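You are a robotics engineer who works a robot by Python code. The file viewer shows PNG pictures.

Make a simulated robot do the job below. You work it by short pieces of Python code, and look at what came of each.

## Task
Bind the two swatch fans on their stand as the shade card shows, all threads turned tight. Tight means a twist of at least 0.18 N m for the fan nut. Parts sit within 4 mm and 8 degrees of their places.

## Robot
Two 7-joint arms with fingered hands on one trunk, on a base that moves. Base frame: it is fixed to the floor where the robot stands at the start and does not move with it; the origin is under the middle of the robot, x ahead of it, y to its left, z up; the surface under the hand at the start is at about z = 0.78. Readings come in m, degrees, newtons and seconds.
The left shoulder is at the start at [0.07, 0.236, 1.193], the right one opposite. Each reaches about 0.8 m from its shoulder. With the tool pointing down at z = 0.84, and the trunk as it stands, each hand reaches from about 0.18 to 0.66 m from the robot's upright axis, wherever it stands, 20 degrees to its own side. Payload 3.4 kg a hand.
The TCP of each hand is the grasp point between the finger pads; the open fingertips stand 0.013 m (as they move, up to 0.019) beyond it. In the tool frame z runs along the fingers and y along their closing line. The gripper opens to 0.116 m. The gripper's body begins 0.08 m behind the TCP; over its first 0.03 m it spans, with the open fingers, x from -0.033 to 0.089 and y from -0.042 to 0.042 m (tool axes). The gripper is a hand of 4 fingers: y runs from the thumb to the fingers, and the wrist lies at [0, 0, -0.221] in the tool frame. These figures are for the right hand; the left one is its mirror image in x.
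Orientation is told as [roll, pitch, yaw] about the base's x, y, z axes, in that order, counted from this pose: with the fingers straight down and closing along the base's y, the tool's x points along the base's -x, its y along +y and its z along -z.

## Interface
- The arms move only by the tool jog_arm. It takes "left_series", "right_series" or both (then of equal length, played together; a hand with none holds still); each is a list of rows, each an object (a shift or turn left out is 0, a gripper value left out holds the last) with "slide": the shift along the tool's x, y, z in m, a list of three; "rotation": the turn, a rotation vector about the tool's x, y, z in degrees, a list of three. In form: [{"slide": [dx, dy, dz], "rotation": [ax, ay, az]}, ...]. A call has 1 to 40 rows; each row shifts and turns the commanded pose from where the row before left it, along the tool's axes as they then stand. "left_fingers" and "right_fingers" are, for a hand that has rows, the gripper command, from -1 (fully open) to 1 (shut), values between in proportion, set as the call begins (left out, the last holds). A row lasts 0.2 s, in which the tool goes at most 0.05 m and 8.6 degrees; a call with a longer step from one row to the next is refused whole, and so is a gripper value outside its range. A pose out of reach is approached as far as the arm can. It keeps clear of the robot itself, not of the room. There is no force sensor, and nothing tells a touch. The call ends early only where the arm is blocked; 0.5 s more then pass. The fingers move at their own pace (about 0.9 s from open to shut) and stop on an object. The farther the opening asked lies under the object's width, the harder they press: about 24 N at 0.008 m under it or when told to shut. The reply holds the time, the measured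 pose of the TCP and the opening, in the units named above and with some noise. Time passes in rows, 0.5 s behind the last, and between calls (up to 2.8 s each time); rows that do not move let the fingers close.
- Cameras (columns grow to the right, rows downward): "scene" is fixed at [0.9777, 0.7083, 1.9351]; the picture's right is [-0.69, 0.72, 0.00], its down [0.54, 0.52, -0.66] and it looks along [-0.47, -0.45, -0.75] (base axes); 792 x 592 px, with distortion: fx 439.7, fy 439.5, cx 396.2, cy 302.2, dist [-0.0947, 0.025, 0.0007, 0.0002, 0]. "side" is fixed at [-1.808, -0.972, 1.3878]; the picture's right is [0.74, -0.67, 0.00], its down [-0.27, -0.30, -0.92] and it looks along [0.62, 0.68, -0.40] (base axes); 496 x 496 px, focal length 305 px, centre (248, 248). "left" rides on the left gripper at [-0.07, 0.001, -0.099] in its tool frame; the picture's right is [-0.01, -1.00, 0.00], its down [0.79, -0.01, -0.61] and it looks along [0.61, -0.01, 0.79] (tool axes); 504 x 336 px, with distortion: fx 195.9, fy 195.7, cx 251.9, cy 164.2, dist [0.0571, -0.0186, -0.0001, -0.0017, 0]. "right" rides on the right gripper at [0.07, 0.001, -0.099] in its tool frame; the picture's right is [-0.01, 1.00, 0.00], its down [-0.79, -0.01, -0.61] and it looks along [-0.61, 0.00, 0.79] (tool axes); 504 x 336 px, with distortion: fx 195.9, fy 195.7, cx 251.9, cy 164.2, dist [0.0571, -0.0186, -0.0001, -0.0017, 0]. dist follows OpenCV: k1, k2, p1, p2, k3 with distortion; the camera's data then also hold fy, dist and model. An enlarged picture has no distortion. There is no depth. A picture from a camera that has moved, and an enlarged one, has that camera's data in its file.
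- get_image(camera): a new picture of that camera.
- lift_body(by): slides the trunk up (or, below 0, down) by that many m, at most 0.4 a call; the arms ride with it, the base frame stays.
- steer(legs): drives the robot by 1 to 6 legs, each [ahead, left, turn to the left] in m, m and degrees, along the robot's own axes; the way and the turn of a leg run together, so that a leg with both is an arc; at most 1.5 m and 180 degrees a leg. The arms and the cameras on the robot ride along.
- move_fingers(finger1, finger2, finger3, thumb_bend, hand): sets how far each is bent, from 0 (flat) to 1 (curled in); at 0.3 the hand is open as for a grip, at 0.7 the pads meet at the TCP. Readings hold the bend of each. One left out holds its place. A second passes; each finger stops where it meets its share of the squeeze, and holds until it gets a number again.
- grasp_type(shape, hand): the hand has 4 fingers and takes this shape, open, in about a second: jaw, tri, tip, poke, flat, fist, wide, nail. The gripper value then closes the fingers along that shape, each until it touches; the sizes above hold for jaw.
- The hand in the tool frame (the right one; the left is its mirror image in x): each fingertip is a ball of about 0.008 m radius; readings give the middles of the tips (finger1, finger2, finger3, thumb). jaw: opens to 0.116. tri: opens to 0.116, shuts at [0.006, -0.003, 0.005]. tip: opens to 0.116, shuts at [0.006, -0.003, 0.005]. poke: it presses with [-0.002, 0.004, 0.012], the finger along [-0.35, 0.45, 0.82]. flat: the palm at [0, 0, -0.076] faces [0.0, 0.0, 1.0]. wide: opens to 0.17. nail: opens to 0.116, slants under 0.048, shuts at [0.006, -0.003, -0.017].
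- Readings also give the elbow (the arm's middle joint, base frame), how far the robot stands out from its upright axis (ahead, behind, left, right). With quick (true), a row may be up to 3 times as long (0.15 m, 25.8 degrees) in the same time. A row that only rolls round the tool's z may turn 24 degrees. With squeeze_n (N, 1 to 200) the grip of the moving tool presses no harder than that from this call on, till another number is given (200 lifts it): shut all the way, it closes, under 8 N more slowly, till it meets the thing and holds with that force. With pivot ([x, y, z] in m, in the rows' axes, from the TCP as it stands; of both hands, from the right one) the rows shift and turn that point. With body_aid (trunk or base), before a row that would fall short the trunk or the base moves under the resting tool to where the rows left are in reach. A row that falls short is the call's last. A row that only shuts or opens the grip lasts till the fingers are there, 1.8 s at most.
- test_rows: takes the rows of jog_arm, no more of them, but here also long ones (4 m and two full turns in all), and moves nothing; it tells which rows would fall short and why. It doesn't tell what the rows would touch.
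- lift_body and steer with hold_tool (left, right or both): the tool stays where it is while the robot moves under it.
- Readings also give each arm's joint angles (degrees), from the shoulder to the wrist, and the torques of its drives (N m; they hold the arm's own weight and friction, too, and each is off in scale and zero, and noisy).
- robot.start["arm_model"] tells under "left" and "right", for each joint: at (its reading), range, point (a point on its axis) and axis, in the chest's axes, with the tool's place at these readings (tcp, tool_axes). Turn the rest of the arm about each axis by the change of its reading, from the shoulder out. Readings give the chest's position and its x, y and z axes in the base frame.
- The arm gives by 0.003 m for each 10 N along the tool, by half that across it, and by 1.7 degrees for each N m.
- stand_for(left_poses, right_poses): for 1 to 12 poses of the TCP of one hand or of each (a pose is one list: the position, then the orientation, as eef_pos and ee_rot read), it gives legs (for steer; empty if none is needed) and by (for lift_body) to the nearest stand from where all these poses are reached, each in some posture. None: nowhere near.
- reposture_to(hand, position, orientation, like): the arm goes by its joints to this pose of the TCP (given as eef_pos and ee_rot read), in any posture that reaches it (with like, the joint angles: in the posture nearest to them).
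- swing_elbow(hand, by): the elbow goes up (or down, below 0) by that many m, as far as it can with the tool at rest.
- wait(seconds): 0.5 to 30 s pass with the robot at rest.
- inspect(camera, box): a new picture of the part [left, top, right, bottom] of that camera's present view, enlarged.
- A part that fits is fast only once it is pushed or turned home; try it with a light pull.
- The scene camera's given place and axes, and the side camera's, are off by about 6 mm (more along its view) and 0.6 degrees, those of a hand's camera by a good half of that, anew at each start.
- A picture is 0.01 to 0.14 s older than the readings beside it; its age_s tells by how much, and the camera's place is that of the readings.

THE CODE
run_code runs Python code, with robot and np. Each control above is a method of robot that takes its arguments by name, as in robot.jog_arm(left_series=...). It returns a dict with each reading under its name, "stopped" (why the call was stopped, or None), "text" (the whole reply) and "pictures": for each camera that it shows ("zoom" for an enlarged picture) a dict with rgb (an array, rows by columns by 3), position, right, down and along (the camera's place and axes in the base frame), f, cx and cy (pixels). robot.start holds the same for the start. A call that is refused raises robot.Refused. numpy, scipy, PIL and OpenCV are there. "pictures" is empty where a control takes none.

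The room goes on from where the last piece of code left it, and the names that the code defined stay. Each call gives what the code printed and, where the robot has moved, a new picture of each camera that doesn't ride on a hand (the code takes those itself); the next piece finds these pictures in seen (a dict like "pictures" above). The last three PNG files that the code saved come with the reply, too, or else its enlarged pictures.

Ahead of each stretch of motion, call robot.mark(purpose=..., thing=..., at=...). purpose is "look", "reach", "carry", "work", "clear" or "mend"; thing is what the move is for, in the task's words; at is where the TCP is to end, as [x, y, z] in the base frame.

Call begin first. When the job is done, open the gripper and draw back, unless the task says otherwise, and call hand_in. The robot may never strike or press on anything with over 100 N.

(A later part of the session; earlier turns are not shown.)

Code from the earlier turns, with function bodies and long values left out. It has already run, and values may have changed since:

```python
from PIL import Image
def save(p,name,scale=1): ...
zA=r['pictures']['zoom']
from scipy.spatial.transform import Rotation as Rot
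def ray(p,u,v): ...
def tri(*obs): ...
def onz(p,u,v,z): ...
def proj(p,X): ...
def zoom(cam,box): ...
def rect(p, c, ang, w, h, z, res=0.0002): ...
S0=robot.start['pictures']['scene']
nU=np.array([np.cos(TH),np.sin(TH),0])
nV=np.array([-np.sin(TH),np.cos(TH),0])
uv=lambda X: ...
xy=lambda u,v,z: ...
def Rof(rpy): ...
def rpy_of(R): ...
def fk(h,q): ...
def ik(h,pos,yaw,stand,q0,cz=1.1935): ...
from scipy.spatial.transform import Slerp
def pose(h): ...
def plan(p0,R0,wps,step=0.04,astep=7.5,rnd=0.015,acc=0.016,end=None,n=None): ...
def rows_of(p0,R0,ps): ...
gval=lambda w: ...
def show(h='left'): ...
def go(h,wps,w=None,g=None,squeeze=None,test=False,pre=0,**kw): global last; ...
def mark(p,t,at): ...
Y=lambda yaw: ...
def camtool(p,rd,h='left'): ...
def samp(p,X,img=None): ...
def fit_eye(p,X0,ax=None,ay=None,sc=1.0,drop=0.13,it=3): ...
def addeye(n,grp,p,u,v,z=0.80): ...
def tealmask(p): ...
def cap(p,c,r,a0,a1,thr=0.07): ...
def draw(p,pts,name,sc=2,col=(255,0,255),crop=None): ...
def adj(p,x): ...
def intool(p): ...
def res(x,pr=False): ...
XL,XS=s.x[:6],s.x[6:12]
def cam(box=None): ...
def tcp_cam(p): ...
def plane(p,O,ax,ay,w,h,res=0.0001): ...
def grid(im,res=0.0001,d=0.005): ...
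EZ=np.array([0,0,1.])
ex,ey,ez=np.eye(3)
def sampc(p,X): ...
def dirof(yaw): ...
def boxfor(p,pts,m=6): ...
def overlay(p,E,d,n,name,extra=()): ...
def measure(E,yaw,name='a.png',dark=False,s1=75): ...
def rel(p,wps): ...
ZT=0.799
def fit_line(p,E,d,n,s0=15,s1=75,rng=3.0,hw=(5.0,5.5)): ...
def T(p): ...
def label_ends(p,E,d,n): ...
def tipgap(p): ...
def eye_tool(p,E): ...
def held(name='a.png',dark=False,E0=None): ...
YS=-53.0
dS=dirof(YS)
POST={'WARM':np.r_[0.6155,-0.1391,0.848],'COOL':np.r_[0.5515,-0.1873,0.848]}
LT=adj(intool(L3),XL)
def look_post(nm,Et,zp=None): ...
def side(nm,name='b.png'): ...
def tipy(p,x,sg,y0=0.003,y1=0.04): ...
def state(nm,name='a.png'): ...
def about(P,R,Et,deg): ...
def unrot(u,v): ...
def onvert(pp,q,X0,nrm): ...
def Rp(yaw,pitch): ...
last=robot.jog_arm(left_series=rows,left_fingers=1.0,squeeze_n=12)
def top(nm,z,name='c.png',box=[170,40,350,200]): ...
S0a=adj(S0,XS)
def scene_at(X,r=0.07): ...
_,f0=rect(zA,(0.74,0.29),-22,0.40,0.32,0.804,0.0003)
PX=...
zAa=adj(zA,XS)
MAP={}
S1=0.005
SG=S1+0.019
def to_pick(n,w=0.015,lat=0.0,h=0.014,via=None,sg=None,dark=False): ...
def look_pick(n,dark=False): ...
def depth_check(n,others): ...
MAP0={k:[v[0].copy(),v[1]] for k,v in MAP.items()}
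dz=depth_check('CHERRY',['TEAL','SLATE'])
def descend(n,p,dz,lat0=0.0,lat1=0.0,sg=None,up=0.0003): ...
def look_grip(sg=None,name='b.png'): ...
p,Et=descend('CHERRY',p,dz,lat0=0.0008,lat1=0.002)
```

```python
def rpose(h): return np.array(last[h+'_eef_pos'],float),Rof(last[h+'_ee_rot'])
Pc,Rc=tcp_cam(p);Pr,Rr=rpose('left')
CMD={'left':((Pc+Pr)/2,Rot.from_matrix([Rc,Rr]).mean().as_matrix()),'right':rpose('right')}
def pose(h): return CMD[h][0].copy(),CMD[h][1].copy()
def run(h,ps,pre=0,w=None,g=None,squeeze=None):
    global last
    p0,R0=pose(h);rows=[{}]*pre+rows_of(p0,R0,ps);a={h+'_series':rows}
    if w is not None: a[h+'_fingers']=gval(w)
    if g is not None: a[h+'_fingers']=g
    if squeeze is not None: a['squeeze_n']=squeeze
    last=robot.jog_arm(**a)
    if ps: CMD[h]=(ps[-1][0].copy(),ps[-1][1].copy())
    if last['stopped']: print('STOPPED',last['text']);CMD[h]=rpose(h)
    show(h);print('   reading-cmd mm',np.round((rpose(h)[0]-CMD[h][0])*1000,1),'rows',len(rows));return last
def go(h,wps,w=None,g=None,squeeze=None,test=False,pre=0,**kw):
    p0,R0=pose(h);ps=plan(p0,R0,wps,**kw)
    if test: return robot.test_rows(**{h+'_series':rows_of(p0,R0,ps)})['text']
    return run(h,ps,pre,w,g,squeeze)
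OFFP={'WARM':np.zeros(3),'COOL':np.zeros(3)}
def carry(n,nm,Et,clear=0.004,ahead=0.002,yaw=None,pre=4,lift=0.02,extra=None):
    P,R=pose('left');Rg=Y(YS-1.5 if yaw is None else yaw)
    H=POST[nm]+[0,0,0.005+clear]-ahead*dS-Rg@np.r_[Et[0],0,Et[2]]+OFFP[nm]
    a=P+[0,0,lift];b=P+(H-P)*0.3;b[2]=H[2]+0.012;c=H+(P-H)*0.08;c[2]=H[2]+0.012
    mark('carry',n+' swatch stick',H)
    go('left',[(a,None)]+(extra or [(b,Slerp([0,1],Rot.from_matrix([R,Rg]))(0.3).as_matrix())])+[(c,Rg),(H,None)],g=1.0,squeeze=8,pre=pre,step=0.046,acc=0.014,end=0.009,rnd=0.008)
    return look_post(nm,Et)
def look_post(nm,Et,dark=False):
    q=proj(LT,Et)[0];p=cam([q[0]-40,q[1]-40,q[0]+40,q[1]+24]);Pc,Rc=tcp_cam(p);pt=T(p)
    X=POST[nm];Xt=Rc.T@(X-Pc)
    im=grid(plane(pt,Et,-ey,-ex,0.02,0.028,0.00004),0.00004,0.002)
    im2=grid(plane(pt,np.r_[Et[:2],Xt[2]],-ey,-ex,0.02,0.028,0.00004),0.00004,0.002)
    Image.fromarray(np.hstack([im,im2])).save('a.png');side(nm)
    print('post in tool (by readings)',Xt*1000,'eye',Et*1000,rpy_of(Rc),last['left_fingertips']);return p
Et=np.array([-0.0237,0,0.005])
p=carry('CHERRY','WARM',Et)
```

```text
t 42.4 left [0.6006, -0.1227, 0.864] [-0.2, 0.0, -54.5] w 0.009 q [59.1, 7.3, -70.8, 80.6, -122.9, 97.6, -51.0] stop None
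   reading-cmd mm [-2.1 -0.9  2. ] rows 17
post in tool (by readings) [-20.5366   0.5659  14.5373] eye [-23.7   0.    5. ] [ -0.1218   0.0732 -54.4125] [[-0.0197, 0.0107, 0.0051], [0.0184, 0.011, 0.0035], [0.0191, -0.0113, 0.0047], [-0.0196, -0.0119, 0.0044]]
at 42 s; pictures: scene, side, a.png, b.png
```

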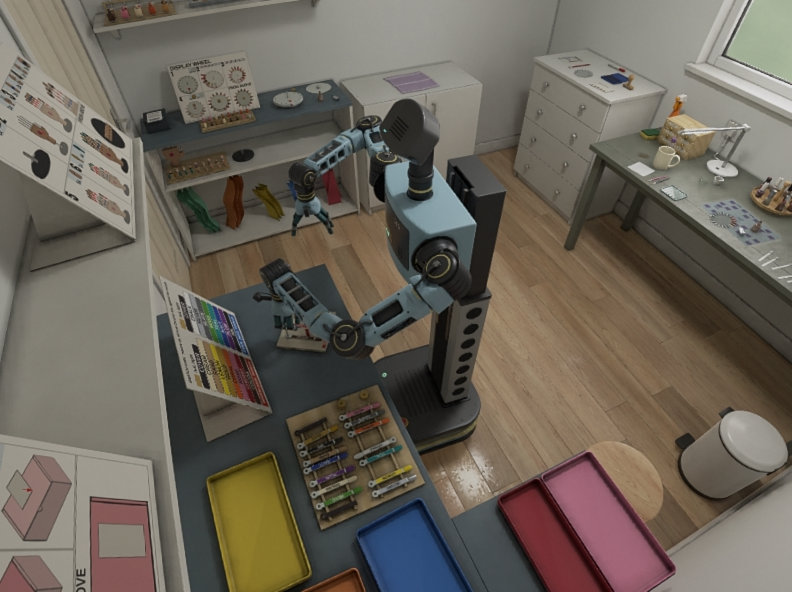

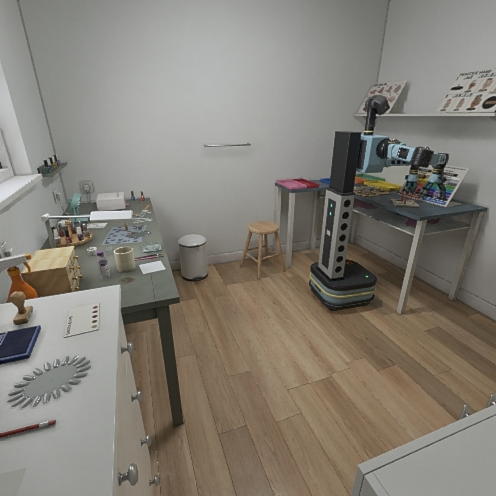

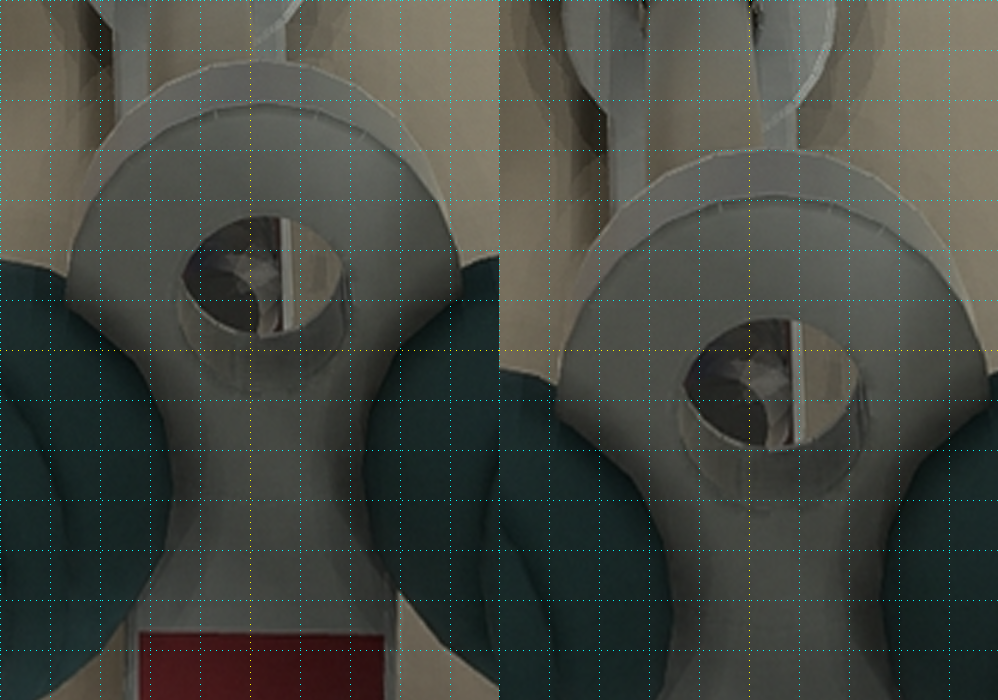

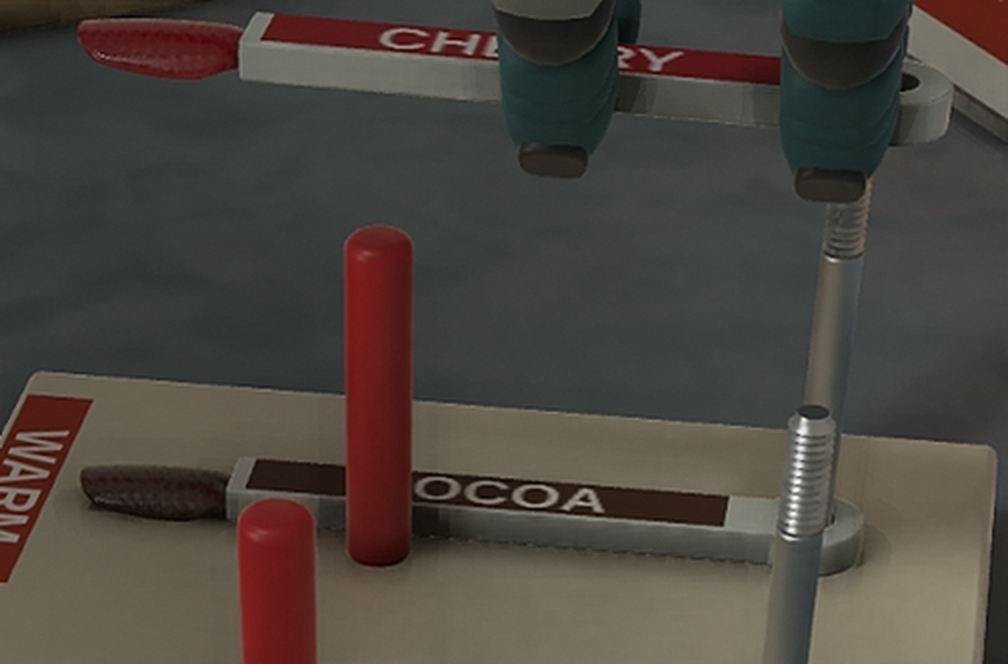

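```python
Et=np.array([-0.0256,-0.00055,0.005])
P,R=pose('left');c=R@np.array([0.0050,0.0019,0.0035])
go('left',[(P+c,None)],step=0.004,acc=0.004)
p=look_post('WARM',Et)
```

```text
t 43.9 left [0.6007, -0.1166, 0.8602] [-0.2, 0.0, -54.5] w 0.0093 q [58.5, 8.4, -71.0, 82.1, -123.0, 97.4, -50.7] stop None
   reading-cmd mm [-0.6 -0.   1.7] rows 2
post in tool (by readings) [-26.0354  -1.9329  11.7211] eye [-25.6   -0.55   5.  ] [ -0.1695  -0.0805 -54.4582] [[-0.0197, 0.0107, 0.0051], [0.0184, 0.011, 0.0035], [0.0191, -0.0113, 0.0047], [-0.0196, -0.0119, 0.0044]]
at 44 s; pictures: scene, side, a.png, b.png
```

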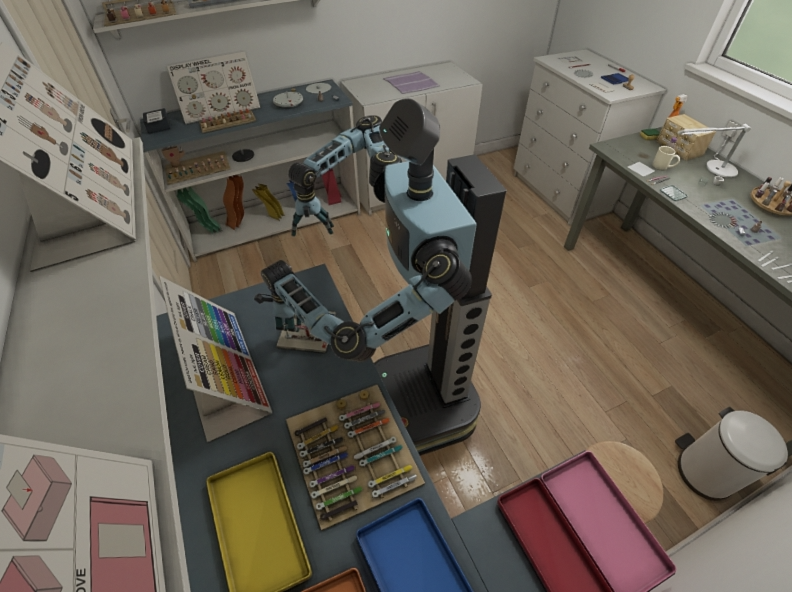

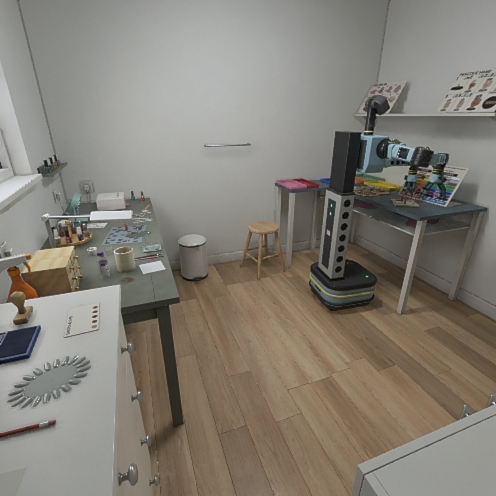

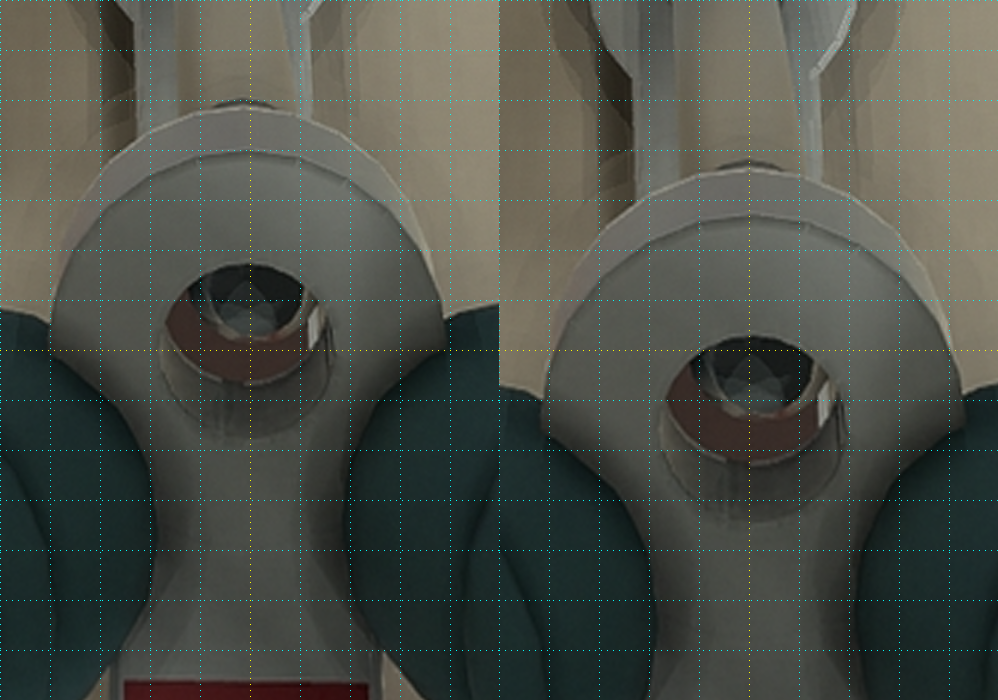

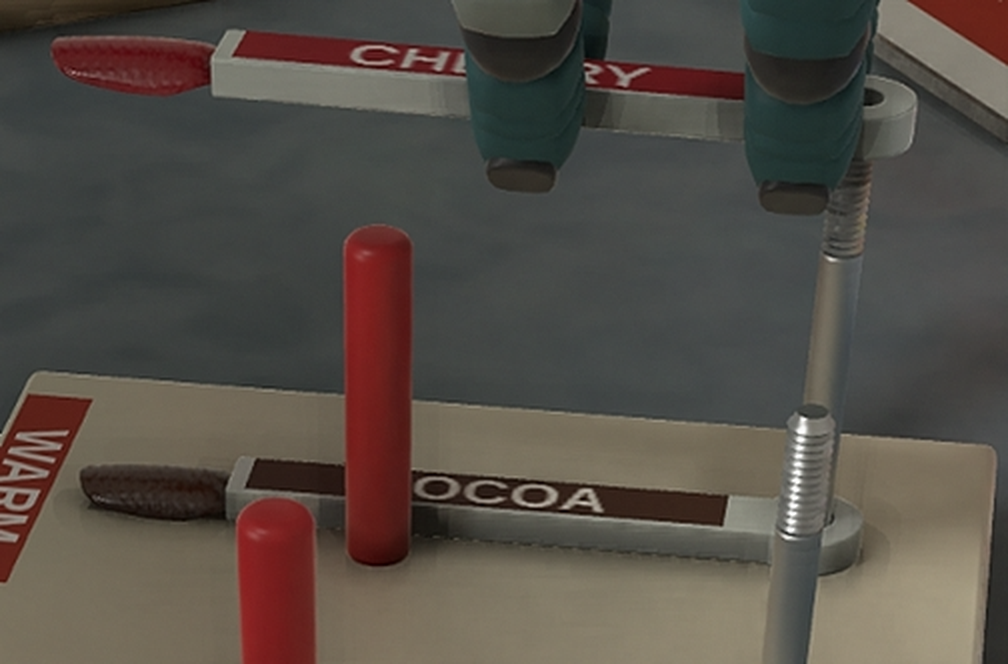

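```python
def thread(nm,dx,dy,gap,depth=0.007):
    P,R=pose('left');c=R@np.array([dx,dy,0])
    a=P+c-[0,0,max(gap-0.0007,0)];b=P+c-[0,0,gap+depth]
    n1=1 if np.hypot(dx,dy)<0.0015 else 2
    ps=[(P+(a-P)*(k+1)/n1,R) for k in range(n1)]+[(a+(b-a)*t,R) for t in(0.12,0.35,0.7,1)]
    run('left',ps);return look_post(nm,Et)
p=thread('WARM',0.0005,-0.0004,0.0017)
```

```text
t 45.3 left [0.6005, -0.1163, 0.8491] [-0.1, 0.0, -54.4] w 0.0093 q [57.8, 8.2, -71.8, 81.1, -123.6, 96.1, -51.0] stop None
   reading-cmd mm [-0.2  0.1 -0.7] rows 5
post in tool (by readings) [-26.9849  -1.1783   0.0576] eye [-25.6   -0.55   5.  ] [ -0.0518  -0.0253 -54.4663] [[-0.0197, 0.0107, 0.0051], [0.0184, 0.011, 0.0035], [0.0191, -0.0113, 0.0047], [-0.0196, -0.0119, 0.0044]]
at 45 s; pictures: scene, side, a.png, b.png
```

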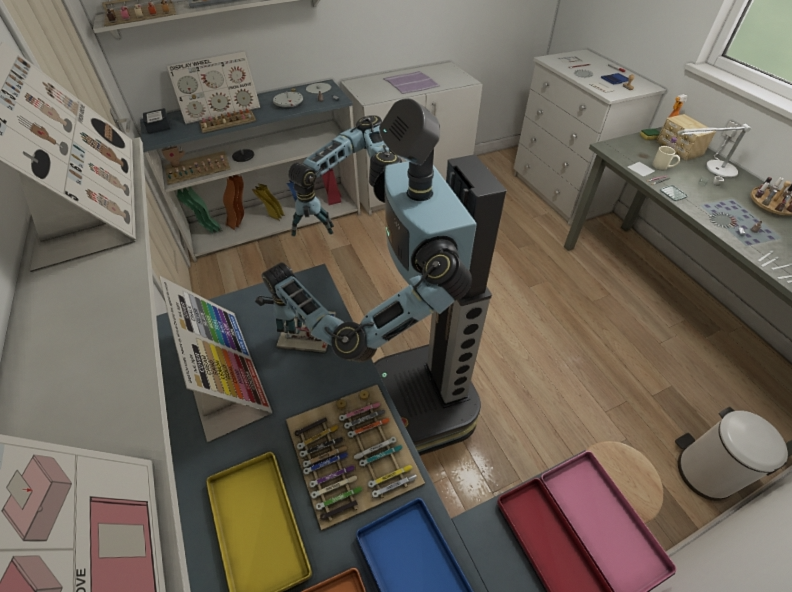

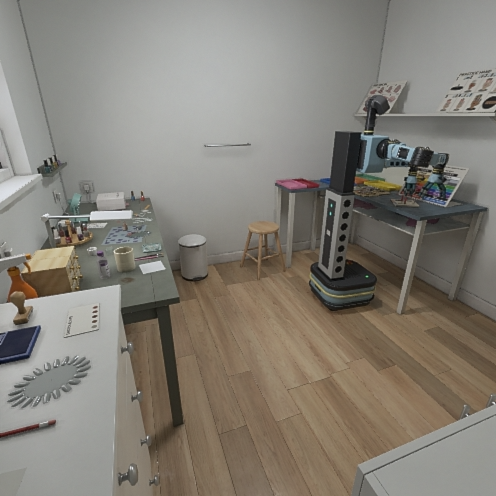

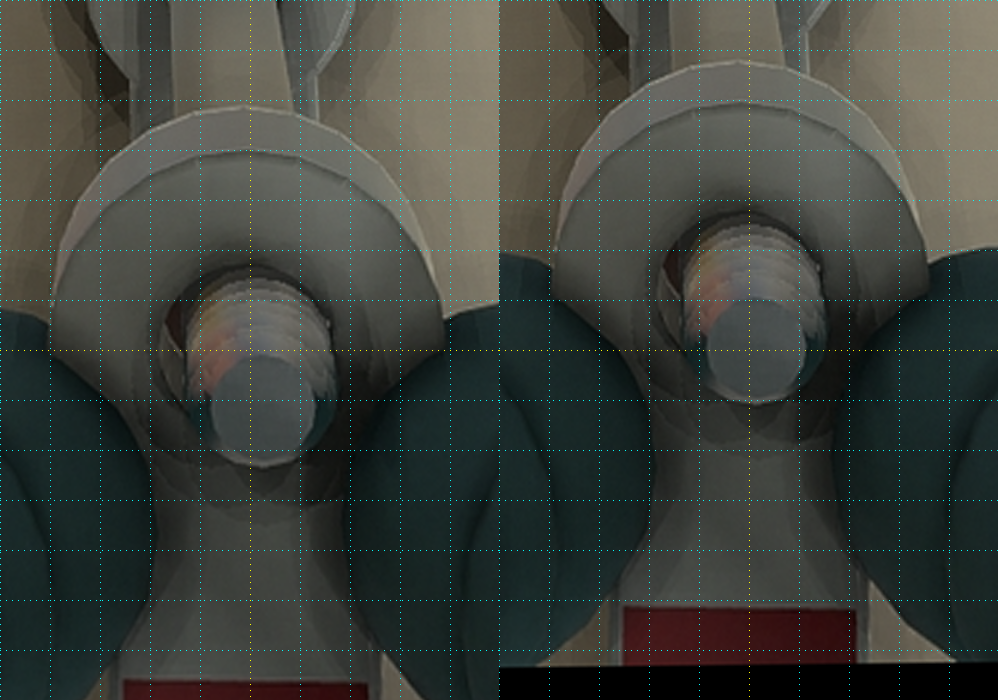

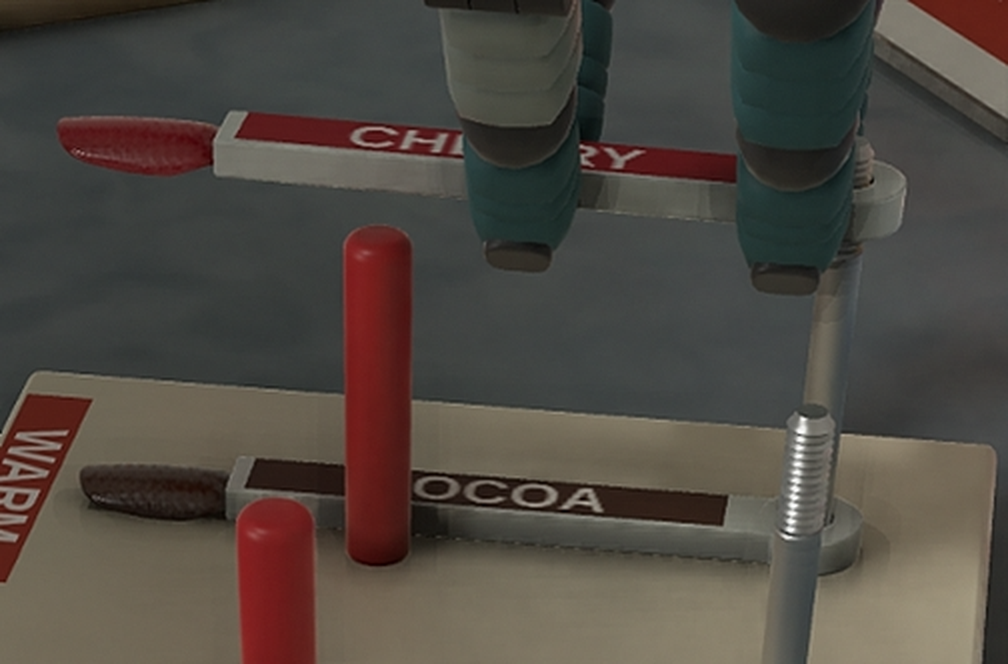

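```python
STACK={'WARM':1,'COOL':0}
def znow(p): return (tcp_cam(p)[0][2]+rpose('left')[0][2]-0.0005)/2
def lower(n,nm,p,Et,dx=0,dy=0,yaw=None,extra=0.0003):
    P,R=pose('left');P=P+R@np.array([dx,dy,0])
    e=P+R@Et-POST[nm];print('cmd offset at post',e[:2]*1000);OFFP[nm][:2]=e[:2]
    zt=max(0.792+0.005*STACK[nm]+0.005+Et[2]+extra,0.8060);dz=zt-znow(p)
    yw=(YS+0.1 if yaw is None else yaw)-rpy_of(tcp_cam(p)[1])[2]
    Pe,Re=about(P+[0,0,dz],R,Et,yw);Pb=P+[0,0,min(dz+0.006,-0.001)]
    mark('carry',n+' swatch stick',Pe)
    go('left',[(Pb,None),(Pe,Re)],step=0.012,acc=0.006,end=0.003,rnd=0)
    side(nm);p=cam([170,70,350,210]);save(p,'a.png',2);print('z',znow(p),'want',zt,last['left_fingertips']);return p
def release(n,nm,w=0.024):
    P,R=pose('left');H=P.copy();H[2]=0.872
    mark('clear',n+' swatch stick',H)
    go('left',[(H,None)],w=w,pre=2,step=0.03,acc=0.012);STACK[nm]+=1
    side(nm);p=top(nm,0.792+0.005*STACK[nm],box=[170,20,350,190]);return p
p=lower('CHERRY','WARM',p,Et,dy=-0.0002)
```

```text
cmd offset at post [-0.2763  1.7691]
t 47.0 left [0.5986, -0.1174, 0.8093] [-0.2, 0.2, -53.3] w 0.0093 q [55.3, 7.4, -74.3, 76.8, -125.7, 91.1, -51.4] stop None
   reading-cmd mm [-1.4 -0.5  0.5] rows 6
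z 0.8085529560639303 want 0.8073 [[-0.0197, 0.0107, 0.0051], [0.0184, 0.011, 0.0035], [0.0191, -0.0113, 0.0047], [-0.0196, -0.0119, 0.0044]]
at 47 s; pictures: scene, side, b.png, a.png
```

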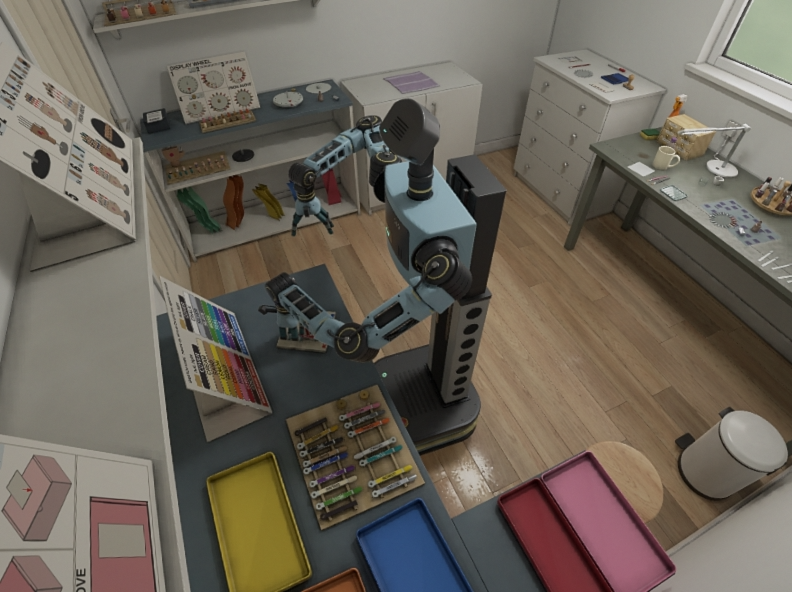

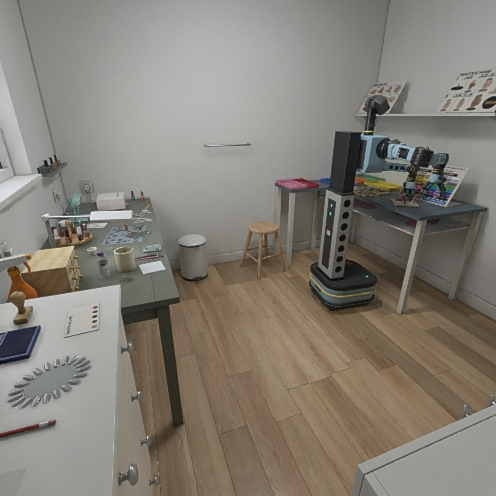

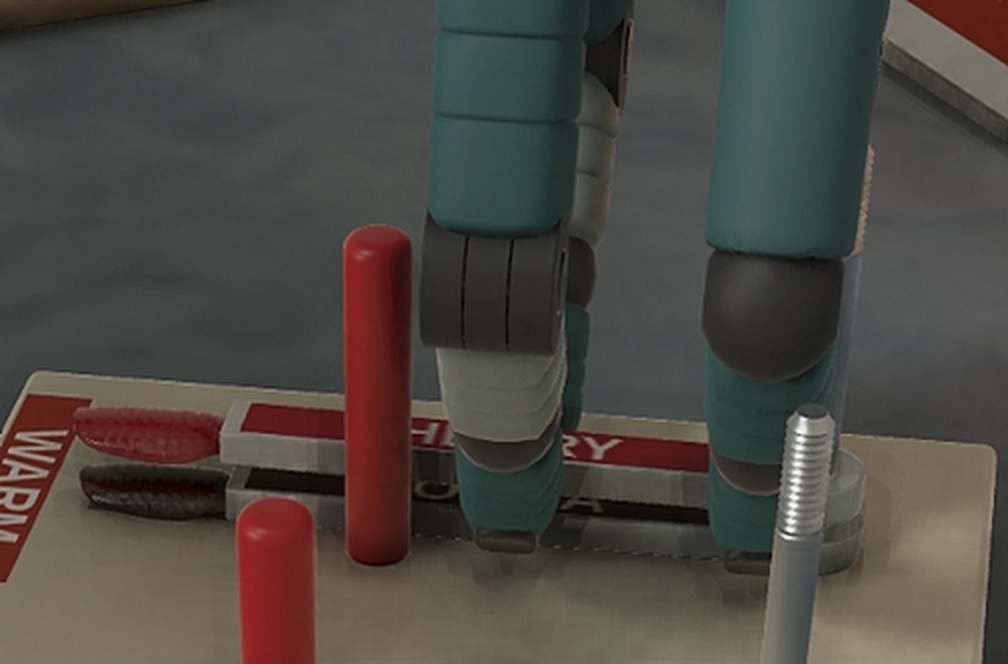

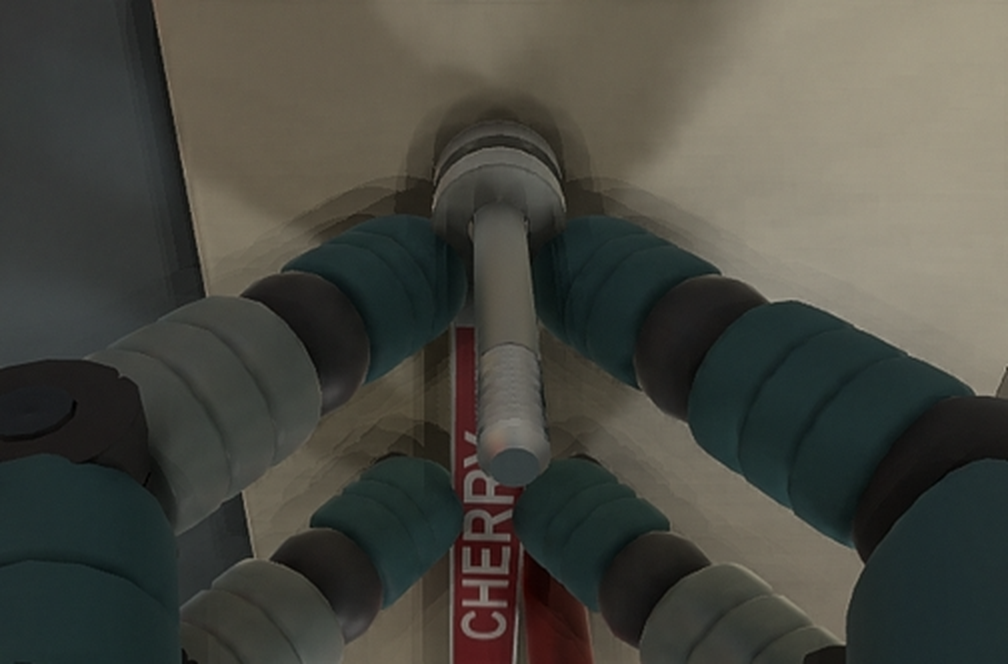

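```python
p=release('CHERRY','WARM')
```

```text
t 49.6 left [0.6016, -0.1176, 0.8726] [-0.1, 0.1, -52.8] w 0.0247 q [59.3, 8.2, -69.8, 82.8, -122.4, 99.3, -48.7] stop None
   reading-cmd mm [ 1.6 -0.7  0.6] rows 6
at 50 s; pictures: scene, side, b.png, c.png
```

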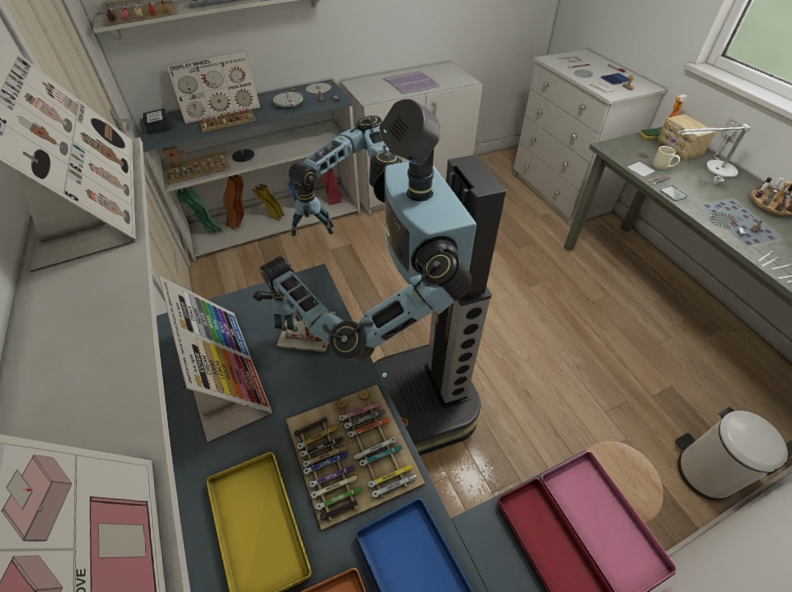

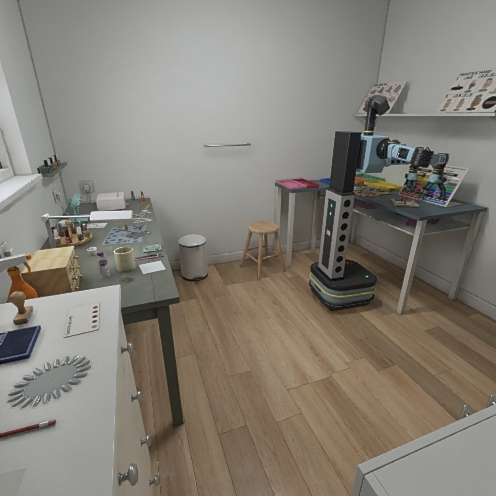

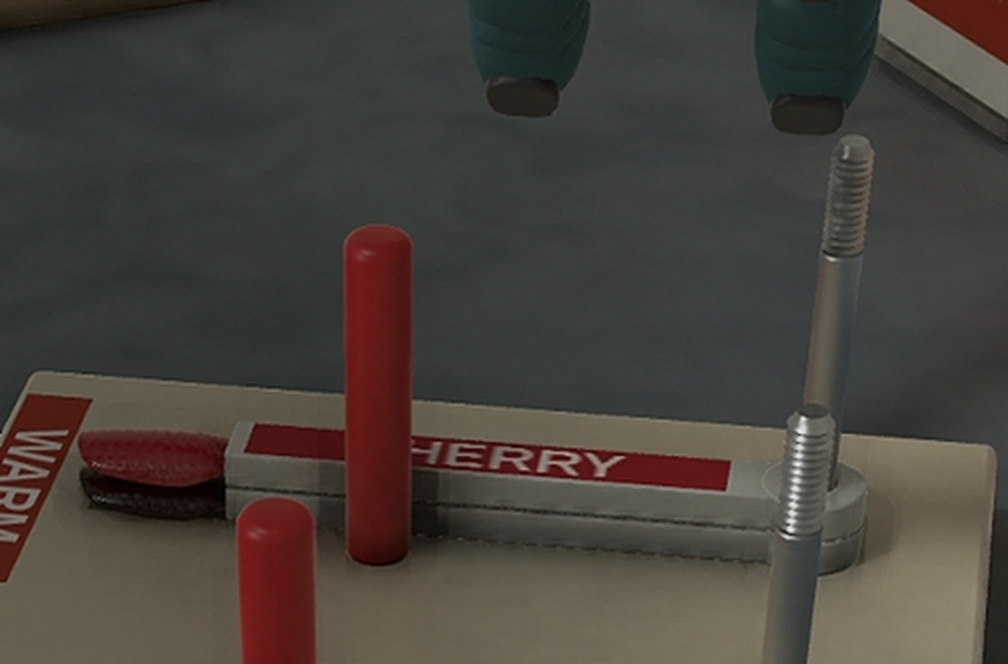

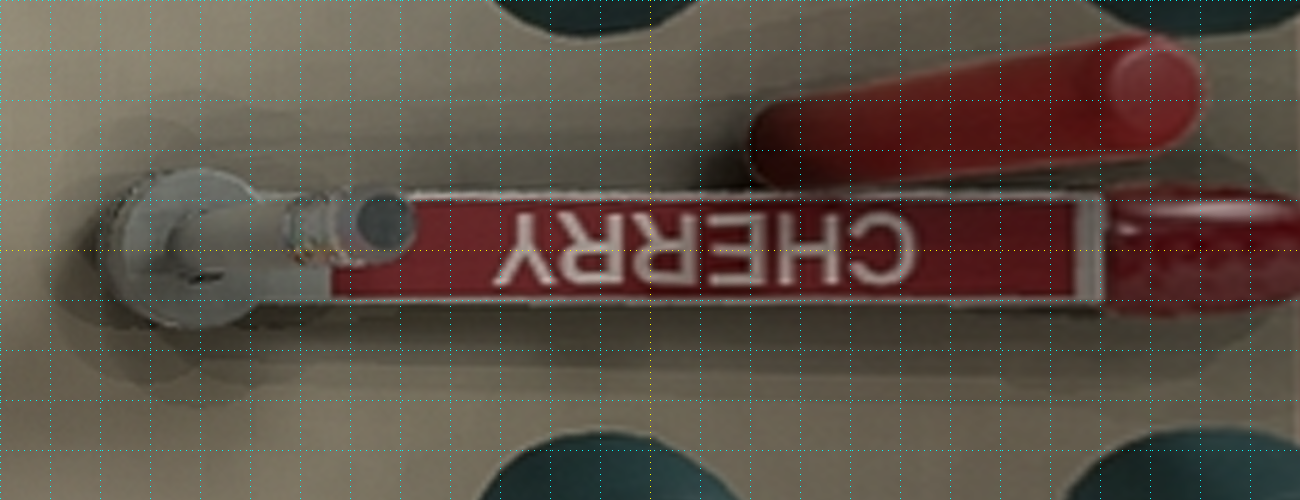

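```python
def remap(names):
    for n in names:
        E,yaw=MAP[n];E=E.copy();E[2]=ZT;ps=scene_at(E+0.04*dirof(yaw));E2,ri,ro,e=fit_eye(ps,E);y2=yaw+np.degrees(fit_line(ps,E2,dirof(yaw),EZ,s1=85)[1])
        print(n,'moved',np.round((uv(E2)-uv(E))[:2]*1000,1),'uv',uv(E2)[:2],round(y2,1),round(ro,2),round(e,2))
        if e<0.1 and abs(ro-7.85)<0.2: MAP[n]=[E2,y2]
def look_pick(n,dark=False):
    global DZ
    E,yaw=MAP[n];E=E.copy();E[2]=ZT
    full=cam();d=dirof(yaw);l=np.cross(EZ,d)
    pe=cam(boxfor(full,[E-0.014*d+0.016*l,E-0.014*d-0.016*l,E+0.014*d]))
    E,ri,ro,e=fit_eye(pe,E);DZ=(7.88/ro-1)*(full['position'][2]-ZT)
    p=cam(boxfor(full,[E-0.012*d+0.03*l,E-0.012*d-0.03*l,E+0.088*d]))
    o,a,sc=fit_line(p,E,d,EZ,s1=80);yaw=yaw+np.degrees(a);overlay(p,E,dirof(yaw),EZ,'a.png');MAP[n]=[E,yaw]
    print('eye in tool',eye_tool(p,E)*1000,'ro',round(ro,2),round(e,2),'DZ mm',round(DZ*1000,1),'by reading',round((rpose('left')[0][2]-tcp_cam(p)[0][2])*1000,1),'yaw',round(yaw,2),'off',round(o*1000,2),round(sc,2))
    return p
remap(['CORAL','SLATE','ROSE','CHALK'])
p=to_pick('ROSE',lat=-0.002,sg=0.0255)
```

```text
CORAL moved [ 0.1 -0.9] uv [0.5546 0.5004] -22.8 7.84 0.04
SLATE moved [-0. -0.] uv [0.5544 0.4725] -22.1 7.85 0.03
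ROSE moved [-0.  0.] uv [0.5595 0.4448] -22.9 7.87 0.04
CHALK moved [-0.   1.4] uv [0.4553 0.5625] 159.5 7.86 0.04
t 52.7 left [0.6611, 0.2121, 0.818] [0.0, 0.1, -22.9] w 0.0144 q [30.1, 74.1, -55.5, 122.2, -115.1, 77.7, -39.2] stop None
   reading-cmd mm [-0.   1.2 -0. ] rows 10
eye in tool [-25.6105   0.734   19.7442] ro 7.91 0.04 DZ mm -0.5 by reading -0.8 yaw -22.83 off -0.11 0.66
at 53 s; pictures: scene, side, a.png
```

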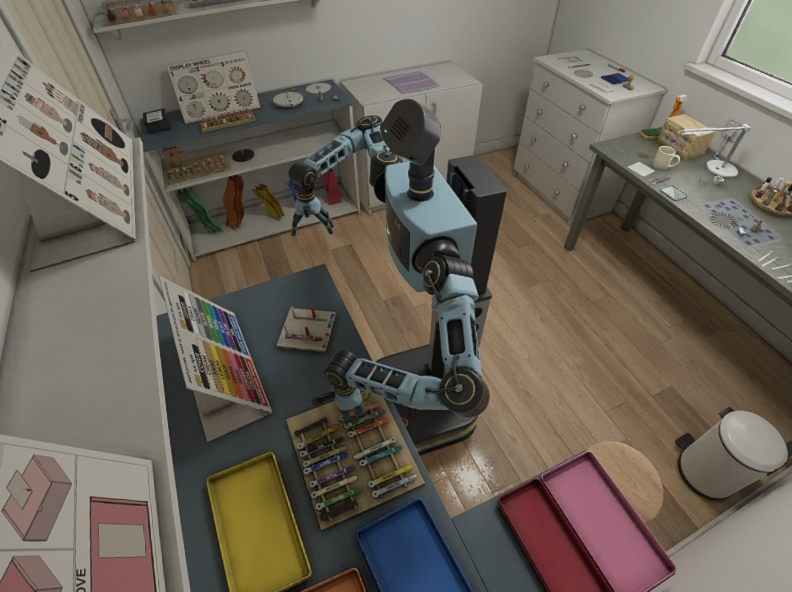

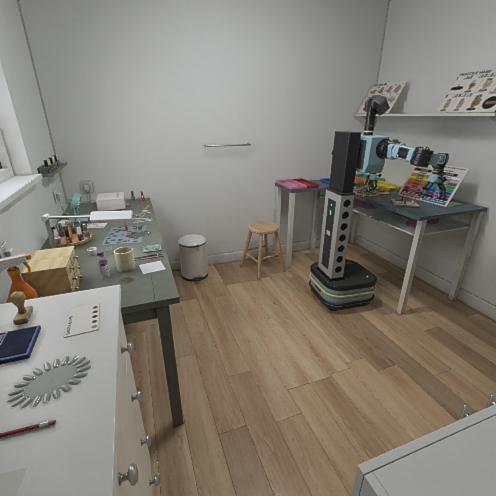

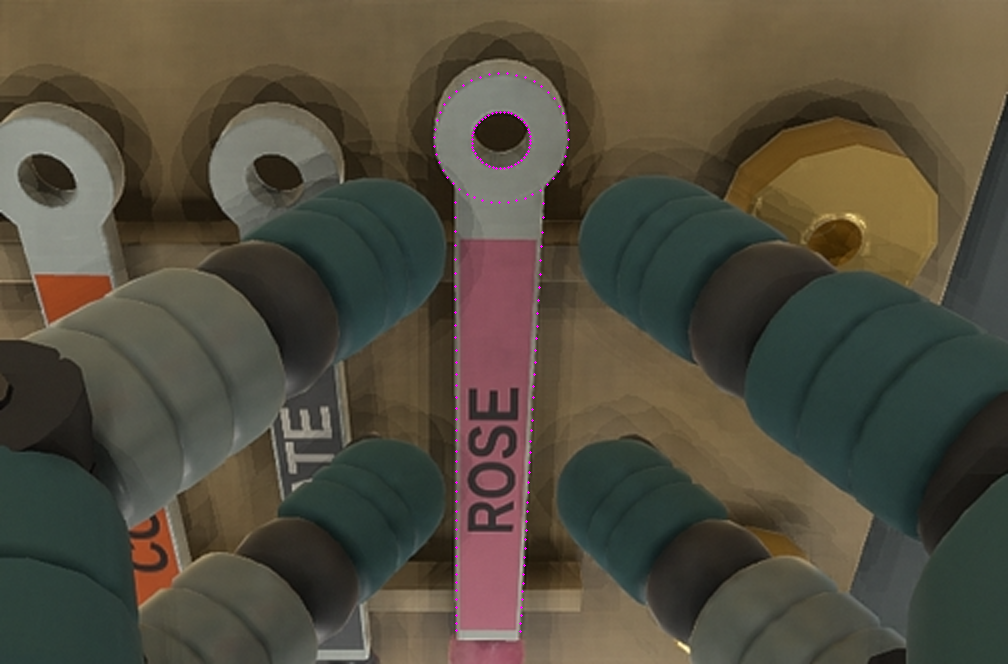

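```python
pn_a=cam([300,60,400,150])
p,Et=descend('ROSE',p,DZ,lat0=-0.0018,lat1=-0.003,sg=0.0255)
```

```text
t 53.9 left [0.6605, 0.2086, 0.8045] [0.0, 0.2, -22.9] w 0.0144 q [29.3, 72.3, -56.5, 120.6, -117.1, 76.7, -39.0] stop None
   reading-cmd mm [-0.1 -0.2  0.5] rows 4
eye in tool [-26.06     1.0246   5.    ] 3.53 7.77 0.06 [[-0.0189, 0.0148, 0.0045], [0.0188, 0.0151, 0.0052], [0.0192, -0.0152, 0.0057], [-0.019, -0.0169, 0.0047]]
at 54 s; pictures: scene, side, b.png
```

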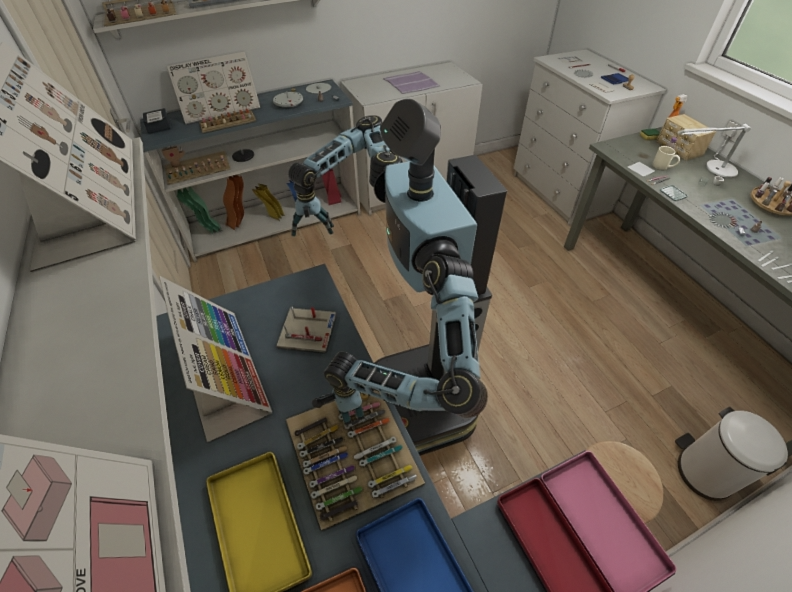

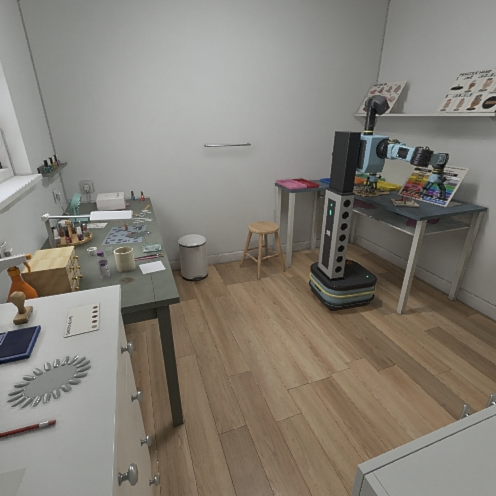

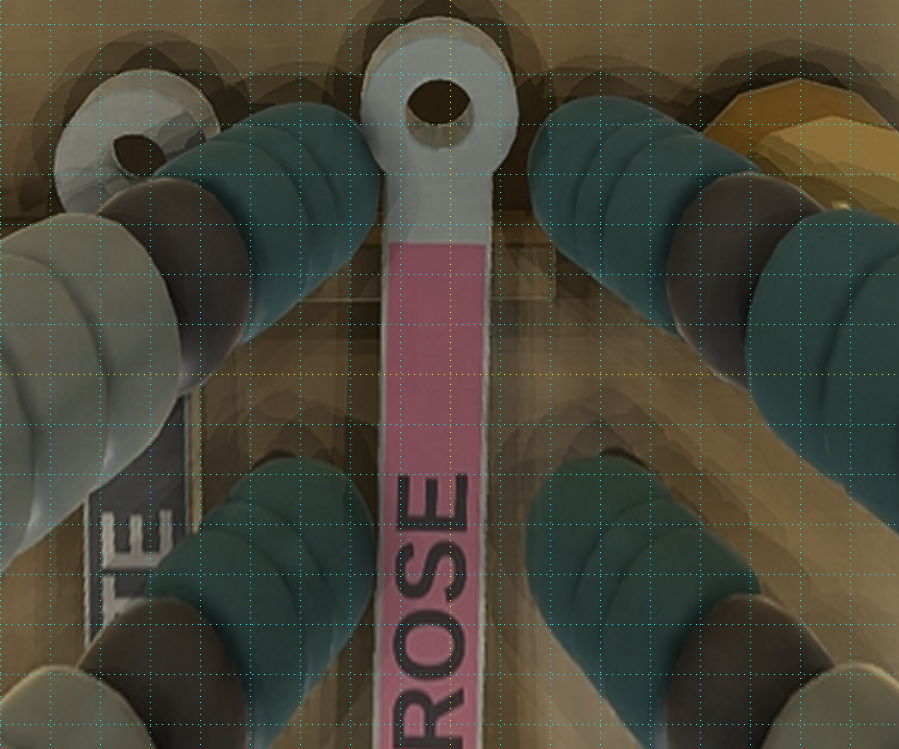

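```python
def carry(n,nm,Et,clear=0.0025,ahead=0.0008,yaw=None,pre=4,lift=0.02,extra=None,sink=0.0,dark=False):
    P,R=pose('left');Rg=Y(YS-1.5 if yaw is None else yaw);P=P-[0,0,sink]
    H=POST[nm]+[0,0,0.005+clear]-ahead*dS-Rg@Et+OFFP[nm]
    a=P+[0,0,lift];b=P+(H-P)*0.3;b[2]=H[2]+0.012;c=H+(P-H)*0.08;c[2]=H[2]+0.012
    mark('carry',n+' swatch stick',H)
    ps=[(P,R)]*pre+plan(P,R,[(a,None)]+(extra or [(b,Slerp([0,1],Rot.from_matrix([R,Rg]))(0.3).as_matrix())])+[(c,Rg),(H,None)],step=0.046,acc=0.014,end=0.009,rnd=0.008)
    run('left',ps,g=1.0,squeeze=8)
    return look_post(nm,Et)
Et=np.array([-0.0265,-0.0004,0.005])
p=carry('ROSE','WARM',Et,sink=0.001)
```

```text
t 58.6 left [0.5978, -0.1179, 0.8604] [0.0, 0.1, -54.6] w 0.0075 q [57.8, 7.8, -70.1, 82.0, -124.0, 98.3, -51.0] stop None
   reading-cmd mm [-2.6 -1.4 -0.1] rows 15
post in tool (by readings) [-26.4188   0.2374  10.1106] eye [-26.5  -0.4   5. ] [ -0.0627   0.1795 -54.509 ] [[-0.0189, 0.0113, 0.0036], [0.0188, 0.0115, 0.004], [0.0194, -0.0107, 0.0041], [-0.0186, -0.01, 0.0046]]
at 59 s; pictures: scene, side, a.png, b.png
```

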